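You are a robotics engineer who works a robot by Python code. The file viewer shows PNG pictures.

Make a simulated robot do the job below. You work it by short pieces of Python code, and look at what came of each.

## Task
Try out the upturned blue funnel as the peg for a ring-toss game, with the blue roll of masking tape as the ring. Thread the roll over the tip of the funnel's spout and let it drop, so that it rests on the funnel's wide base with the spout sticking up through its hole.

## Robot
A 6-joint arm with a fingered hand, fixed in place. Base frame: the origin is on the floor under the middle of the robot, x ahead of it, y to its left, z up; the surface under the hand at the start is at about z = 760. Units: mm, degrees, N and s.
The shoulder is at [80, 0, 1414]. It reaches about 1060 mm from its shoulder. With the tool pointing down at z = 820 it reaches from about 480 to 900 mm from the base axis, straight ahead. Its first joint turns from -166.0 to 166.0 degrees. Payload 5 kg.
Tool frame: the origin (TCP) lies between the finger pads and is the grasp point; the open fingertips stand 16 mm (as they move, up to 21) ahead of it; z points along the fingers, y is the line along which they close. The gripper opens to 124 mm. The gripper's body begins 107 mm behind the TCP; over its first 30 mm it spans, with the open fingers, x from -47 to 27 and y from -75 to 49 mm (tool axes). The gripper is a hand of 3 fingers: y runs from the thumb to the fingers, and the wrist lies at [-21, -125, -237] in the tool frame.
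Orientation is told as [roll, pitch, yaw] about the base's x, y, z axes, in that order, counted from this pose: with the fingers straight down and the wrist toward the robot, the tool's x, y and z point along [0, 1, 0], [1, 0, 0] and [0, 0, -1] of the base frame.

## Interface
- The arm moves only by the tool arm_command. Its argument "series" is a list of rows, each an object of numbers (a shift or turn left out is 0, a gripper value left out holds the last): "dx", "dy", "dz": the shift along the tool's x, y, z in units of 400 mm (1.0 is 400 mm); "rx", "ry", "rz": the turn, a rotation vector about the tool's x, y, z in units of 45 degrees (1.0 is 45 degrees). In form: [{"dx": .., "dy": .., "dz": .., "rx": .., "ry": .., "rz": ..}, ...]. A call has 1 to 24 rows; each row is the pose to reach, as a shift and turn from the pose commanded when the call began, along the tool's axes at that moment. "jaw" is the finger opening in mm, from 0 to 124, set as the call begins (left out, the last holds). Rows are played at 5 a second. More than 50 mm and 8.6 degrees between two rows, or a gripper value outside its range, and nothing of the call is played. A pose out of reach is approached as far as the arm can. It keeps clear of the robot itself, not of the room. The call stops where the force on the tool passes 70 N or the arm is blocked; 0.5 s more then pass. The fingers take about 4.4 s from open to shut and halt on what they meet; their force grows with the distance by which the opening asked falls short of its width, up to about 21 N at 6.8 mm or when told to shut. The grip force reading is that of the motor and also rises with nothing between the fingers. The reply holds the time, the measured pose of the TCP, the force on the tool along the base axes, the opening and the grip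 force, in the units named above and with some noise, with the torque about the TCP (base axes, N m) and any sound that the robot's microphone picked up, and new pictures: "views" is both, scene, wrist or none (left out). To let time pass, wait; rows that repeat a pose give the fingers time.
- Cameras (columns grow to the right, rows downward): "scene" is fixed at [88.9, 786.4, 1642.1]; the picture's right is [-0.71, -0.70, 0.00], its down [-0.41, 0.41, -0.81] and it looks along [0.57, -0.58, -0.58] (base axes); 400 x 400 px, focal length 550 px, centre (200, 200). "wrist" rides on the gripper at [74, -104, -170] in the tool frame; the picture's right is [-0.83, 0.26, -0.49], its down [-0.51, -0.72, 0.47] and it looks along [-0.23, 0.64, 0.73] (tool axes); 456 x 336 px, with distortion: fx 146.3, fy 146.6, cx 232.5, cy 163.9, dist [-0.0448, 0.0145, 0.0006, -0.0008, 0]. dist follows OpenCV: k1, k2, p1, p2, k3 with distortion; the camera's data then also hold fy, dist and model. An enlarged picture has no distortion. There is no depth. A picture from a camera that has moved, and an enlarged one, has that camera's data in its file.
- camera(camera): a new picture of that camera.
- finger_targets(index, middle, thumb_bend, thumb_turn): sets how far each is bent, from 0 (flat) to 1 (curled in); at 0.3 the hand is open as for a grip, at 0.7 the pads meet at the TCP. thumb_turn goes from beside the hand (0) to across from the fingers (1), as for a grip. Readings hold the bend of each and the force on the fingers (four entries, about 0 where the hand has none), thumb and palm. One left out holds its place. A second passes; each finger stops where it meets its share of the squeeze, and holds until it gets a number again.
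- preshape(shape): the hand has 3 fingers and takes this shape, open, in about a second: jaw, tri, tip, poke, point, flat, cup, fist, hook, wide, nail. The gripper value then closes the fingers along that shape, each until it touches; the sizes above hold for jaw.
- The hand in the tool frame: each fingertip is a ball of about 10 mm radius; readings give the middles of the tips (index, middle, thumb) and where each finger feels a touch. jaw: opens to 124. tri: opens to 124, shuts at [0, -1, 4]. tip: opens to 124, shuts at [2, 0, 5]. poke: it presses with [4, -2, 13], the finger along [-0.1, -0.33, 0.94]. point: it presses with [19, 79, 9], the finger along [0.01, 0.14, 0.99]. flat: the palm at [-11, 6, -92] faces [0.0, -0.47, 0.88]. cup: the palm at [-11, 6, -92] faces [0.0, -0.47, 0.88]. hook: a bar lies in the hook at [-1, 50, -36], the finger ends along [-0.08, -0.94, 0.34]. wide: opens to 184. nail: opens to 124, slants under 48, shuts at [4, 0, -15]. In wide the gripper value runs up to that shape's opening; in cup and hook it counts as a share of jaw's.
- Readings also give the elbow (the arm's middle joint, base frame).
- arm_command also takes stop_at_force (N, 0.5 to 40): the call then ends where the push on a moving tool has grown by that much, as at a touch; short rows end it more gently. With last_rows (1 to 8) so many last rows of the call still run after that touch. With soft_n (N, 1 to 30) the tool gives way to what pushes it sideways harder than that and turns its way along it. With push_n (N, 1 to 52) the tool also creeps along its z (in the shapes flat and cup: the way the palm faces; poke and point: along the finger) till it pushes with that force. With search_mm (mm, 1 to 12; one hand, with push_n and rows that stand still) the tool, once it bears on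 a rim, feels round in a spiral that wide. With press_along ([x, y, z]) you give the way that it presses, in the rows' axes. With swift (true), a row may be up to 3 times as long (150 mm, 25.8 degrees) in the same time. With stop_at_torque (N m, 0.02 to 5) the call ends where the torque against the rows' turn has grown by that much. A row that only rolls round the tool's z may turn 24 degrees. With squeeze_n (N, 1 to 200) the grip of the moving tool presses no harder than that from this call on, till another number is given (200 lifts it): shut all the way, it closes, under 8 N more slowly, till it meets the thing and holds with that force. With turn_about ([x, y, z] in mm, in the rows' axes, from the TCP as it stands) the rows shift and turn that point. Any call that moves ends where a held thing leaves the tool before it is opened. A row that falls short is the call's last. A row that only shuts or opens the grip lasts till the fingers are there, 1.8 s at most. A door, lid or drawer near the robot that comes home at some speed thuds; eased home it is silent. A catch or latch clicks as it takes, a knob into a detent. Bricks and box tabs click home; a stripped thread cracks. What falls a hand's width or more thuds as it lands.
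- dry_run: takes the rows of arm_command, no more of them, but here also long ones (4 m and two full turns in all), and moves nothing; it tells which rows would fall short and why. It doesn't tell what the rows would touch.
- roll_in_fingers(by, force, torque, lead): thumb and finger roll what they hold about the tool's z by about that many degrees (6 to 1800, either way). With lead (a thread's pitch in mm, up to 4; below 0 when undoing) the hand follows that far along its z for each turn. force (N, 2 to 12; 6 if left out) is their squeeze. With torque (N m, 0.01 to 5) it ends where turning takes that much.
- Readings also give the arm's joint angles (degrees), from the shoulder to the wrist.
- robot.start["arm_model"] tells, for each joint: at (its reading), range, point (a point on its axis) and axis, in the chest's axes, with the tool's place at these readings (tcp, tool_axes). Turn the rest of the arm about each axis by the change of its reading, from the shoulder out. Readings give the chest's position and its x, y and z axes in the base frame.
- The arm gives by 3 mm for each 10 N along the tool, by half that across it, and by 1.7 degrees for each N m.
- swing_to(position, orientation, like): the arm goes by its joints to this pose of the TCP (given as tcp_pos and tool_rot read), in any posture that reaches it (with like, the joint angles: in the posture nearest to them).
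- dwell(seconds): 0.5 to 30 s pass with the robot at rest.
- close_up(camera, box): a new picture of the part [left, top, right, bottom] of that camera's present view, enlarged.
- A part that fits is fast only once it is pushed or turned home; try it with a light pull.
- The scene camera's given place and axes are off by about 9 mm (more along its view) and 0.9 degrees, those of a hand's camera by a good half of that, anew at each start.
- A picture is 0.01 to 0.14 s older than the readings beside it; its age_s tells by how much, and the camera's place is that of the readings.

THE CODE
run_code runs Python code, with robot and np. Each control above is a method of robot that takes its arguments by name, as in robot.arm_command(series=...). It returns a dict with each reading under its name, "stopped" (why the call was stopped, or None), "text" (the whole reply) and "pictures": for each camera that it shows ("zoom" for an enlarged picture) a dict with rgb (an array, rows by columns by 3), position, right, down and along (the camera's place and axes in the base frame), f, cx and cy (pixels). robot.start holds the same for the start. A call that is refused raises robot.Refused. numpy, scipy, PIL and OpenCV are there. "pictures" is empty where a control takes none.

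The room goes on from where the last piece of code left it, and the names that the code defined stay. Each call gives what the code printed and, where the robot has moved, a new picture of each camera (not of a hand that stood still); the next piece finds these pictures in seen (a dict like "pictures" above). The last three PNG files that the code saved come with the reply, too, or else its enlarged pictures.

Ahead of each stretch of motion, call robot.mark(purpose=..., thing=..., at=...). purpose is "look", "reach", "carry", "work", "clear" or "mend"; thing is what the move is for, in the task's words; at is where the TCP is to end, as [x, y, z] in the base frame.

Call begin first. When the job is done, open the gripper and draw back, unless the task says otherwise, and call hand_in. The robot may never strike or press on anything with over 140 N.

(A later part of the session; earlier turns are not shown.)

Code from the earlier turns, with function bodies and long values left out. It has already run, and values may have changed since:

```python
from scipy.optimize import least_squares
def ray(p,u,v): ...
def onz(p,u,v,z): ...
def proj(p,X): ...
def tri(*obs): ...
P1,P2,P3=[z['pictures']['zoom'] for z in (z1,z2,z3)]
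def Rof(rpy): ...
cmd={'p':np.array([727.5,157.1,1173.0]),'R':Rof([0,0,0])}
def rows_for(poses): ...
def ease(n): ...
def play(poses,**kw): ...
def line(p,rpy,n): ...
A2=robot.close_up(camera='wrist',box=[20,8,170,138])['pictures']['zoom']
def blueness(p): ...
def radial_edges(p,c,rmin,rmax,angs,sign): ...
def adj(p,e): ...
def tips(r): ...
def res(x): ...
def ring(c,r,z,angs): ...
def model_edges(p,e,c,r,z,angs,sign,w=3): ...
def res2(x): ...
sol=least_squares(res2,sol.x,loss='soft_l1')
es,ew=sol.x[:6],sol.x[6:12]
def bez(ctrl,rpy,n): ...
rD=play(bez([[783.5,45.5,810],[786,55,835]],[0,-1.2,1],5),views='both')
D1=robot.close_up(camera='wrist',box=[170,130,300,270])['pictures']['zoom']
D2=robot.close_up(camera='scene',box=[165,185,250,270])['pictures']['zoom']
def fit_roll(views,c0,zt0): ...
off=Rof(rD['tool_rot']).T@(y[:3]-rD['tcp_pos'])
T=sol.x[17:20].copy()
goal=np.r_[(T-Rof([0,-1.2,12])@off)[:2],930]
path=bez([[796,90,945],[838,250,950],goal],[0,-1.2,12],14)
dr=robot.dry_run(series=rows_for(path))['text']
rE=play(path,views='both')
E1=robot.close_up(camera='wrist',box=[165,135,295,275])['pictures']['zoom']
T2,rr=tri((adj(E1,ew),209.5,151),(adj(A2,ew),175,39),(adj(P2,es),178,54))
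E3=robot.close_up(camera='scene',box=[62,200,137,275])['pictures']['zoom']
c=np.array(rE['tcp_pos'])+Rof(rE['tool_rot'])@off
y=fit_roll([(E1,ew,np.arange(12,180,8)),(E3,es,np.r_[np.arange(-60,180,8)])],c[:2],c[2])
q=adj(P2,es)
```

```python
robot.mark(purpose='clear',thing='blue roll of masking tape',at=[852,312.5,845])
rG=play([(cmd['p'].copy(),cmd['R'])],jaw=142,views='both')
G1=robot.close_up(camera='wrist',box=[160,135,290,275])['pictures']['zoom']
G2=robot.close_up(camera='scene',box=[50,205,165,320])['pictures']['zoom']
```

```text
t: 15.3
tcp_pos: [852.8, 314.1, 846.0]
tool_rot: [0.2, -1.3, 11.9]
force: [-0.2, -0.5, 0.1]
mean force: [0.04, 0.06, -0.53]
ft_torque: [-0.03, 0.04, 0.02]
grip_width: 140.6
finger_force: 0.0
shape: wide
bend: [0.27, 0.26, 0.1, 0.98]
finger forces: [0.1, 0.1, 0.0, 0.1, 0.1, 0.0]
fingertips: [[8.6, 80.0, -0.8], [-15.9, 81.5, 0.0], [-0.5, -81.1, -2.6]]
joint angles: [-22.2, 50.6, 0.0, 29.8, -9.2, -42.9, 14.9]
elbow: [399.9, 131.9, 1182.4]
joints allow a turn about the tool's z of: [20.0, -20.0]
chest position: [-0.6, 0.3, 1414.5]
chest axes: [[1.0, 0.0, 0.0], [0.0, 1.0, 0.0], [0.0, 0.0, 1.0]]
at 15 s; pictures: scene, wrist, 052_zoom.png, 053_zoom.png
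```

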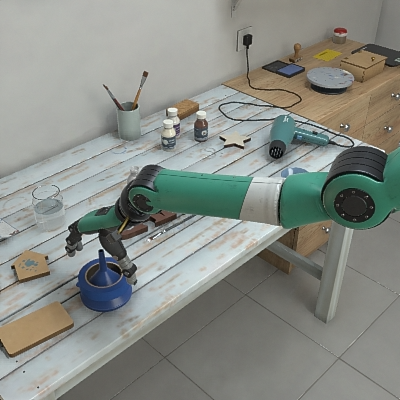

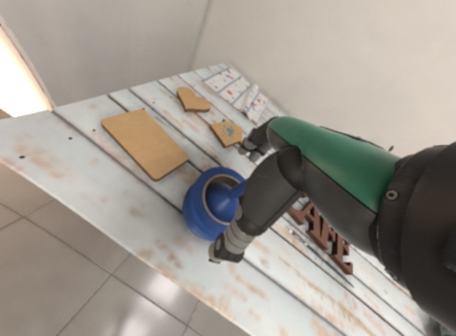

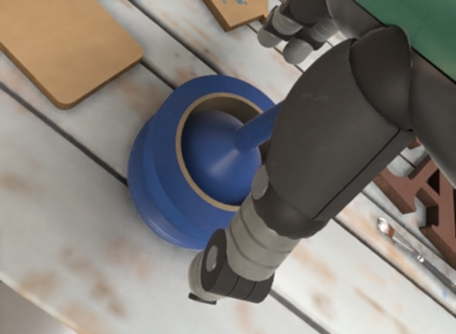

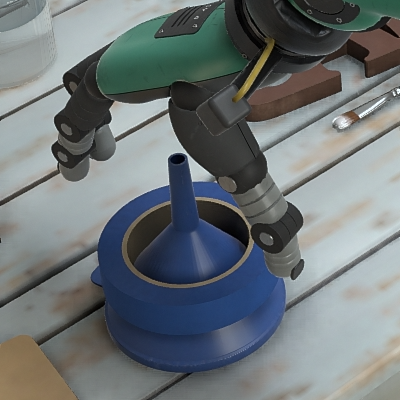

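```python
robot.mark(purpose='clear',thing='blue roll of masking tape',at=[815,280,1030])
rH=play(bez([[852,312.5,940],[848,309,985],[815,280,1030]],[0,-1.2,12],9),views='both')
H1=robot.close_up(camera='scene',box=[65,240,145,320])['pictures']['zoom']
u,v=proj(rH['pictures']['wrist'],[854,311,810])[0]
H2=robot.close_up(camera='wrist',box=[int(u-45),int(v-38),int(u+45),int(v+38)])['pictures']['zoom']
y=fit_roll([(H1,es,np.arange(0,360,8)),(H2,ew,np.arange(0,360,8))],[854,310],815);print(y,np.degrees(y[3:]))
```

```text
t: 17.5
tcp_pos: [814.1, 279.8, 1030.9]
tool_rot: [0.2, -1.4, 11.9]
force: [0.4, -0.8, -0.5]
ft_torque: [0.02, -0.01, 0.0]
grip_width: 140.9
finger_force: 0.1
shape: wide
bend: [0.27, 0.26, 0.09, 0.98]
finger forces: [0.1, 0.0, 0.0, 0.0, 0.1, 0.1]
fingertips: [[8.6, 80.0, -0.8], [-15.9, 81.5, 0.0], [-0.5, -81.1, -2.6]]
joint angles: [-20.7, 42.2, 0.0, 75.0, -5.4, -79.1, 8.1]
elbow: [369.8, 109.9, 1133.8]
joints allow a turn about the tool's z of: [80.0, -80.0]
chest position: [-0.7, 0.3, 1414.5]
chest axes: [[1.0, 0.0, 0.0], [0.0, 1.0, 0.0], [0.0, 0.0, 1.0]]
n [42, 42] rms 0.45959942664428904
[854.57 308.71 813.73  -0.01   0.  ] [-0.44  0.2 ]
at 18 s; pictures: scene, wrist, 056_zoom.png, 057_zoom.png
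```

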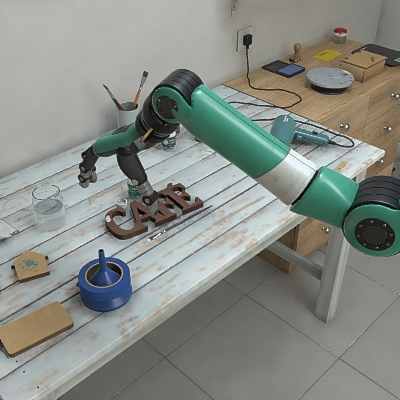

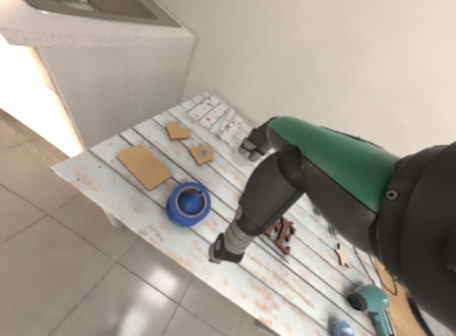

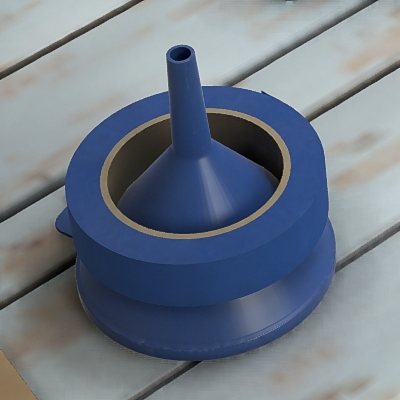

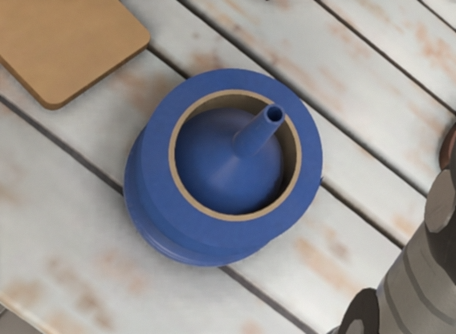

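Request:
hand_in()

```text
Handed in.
```

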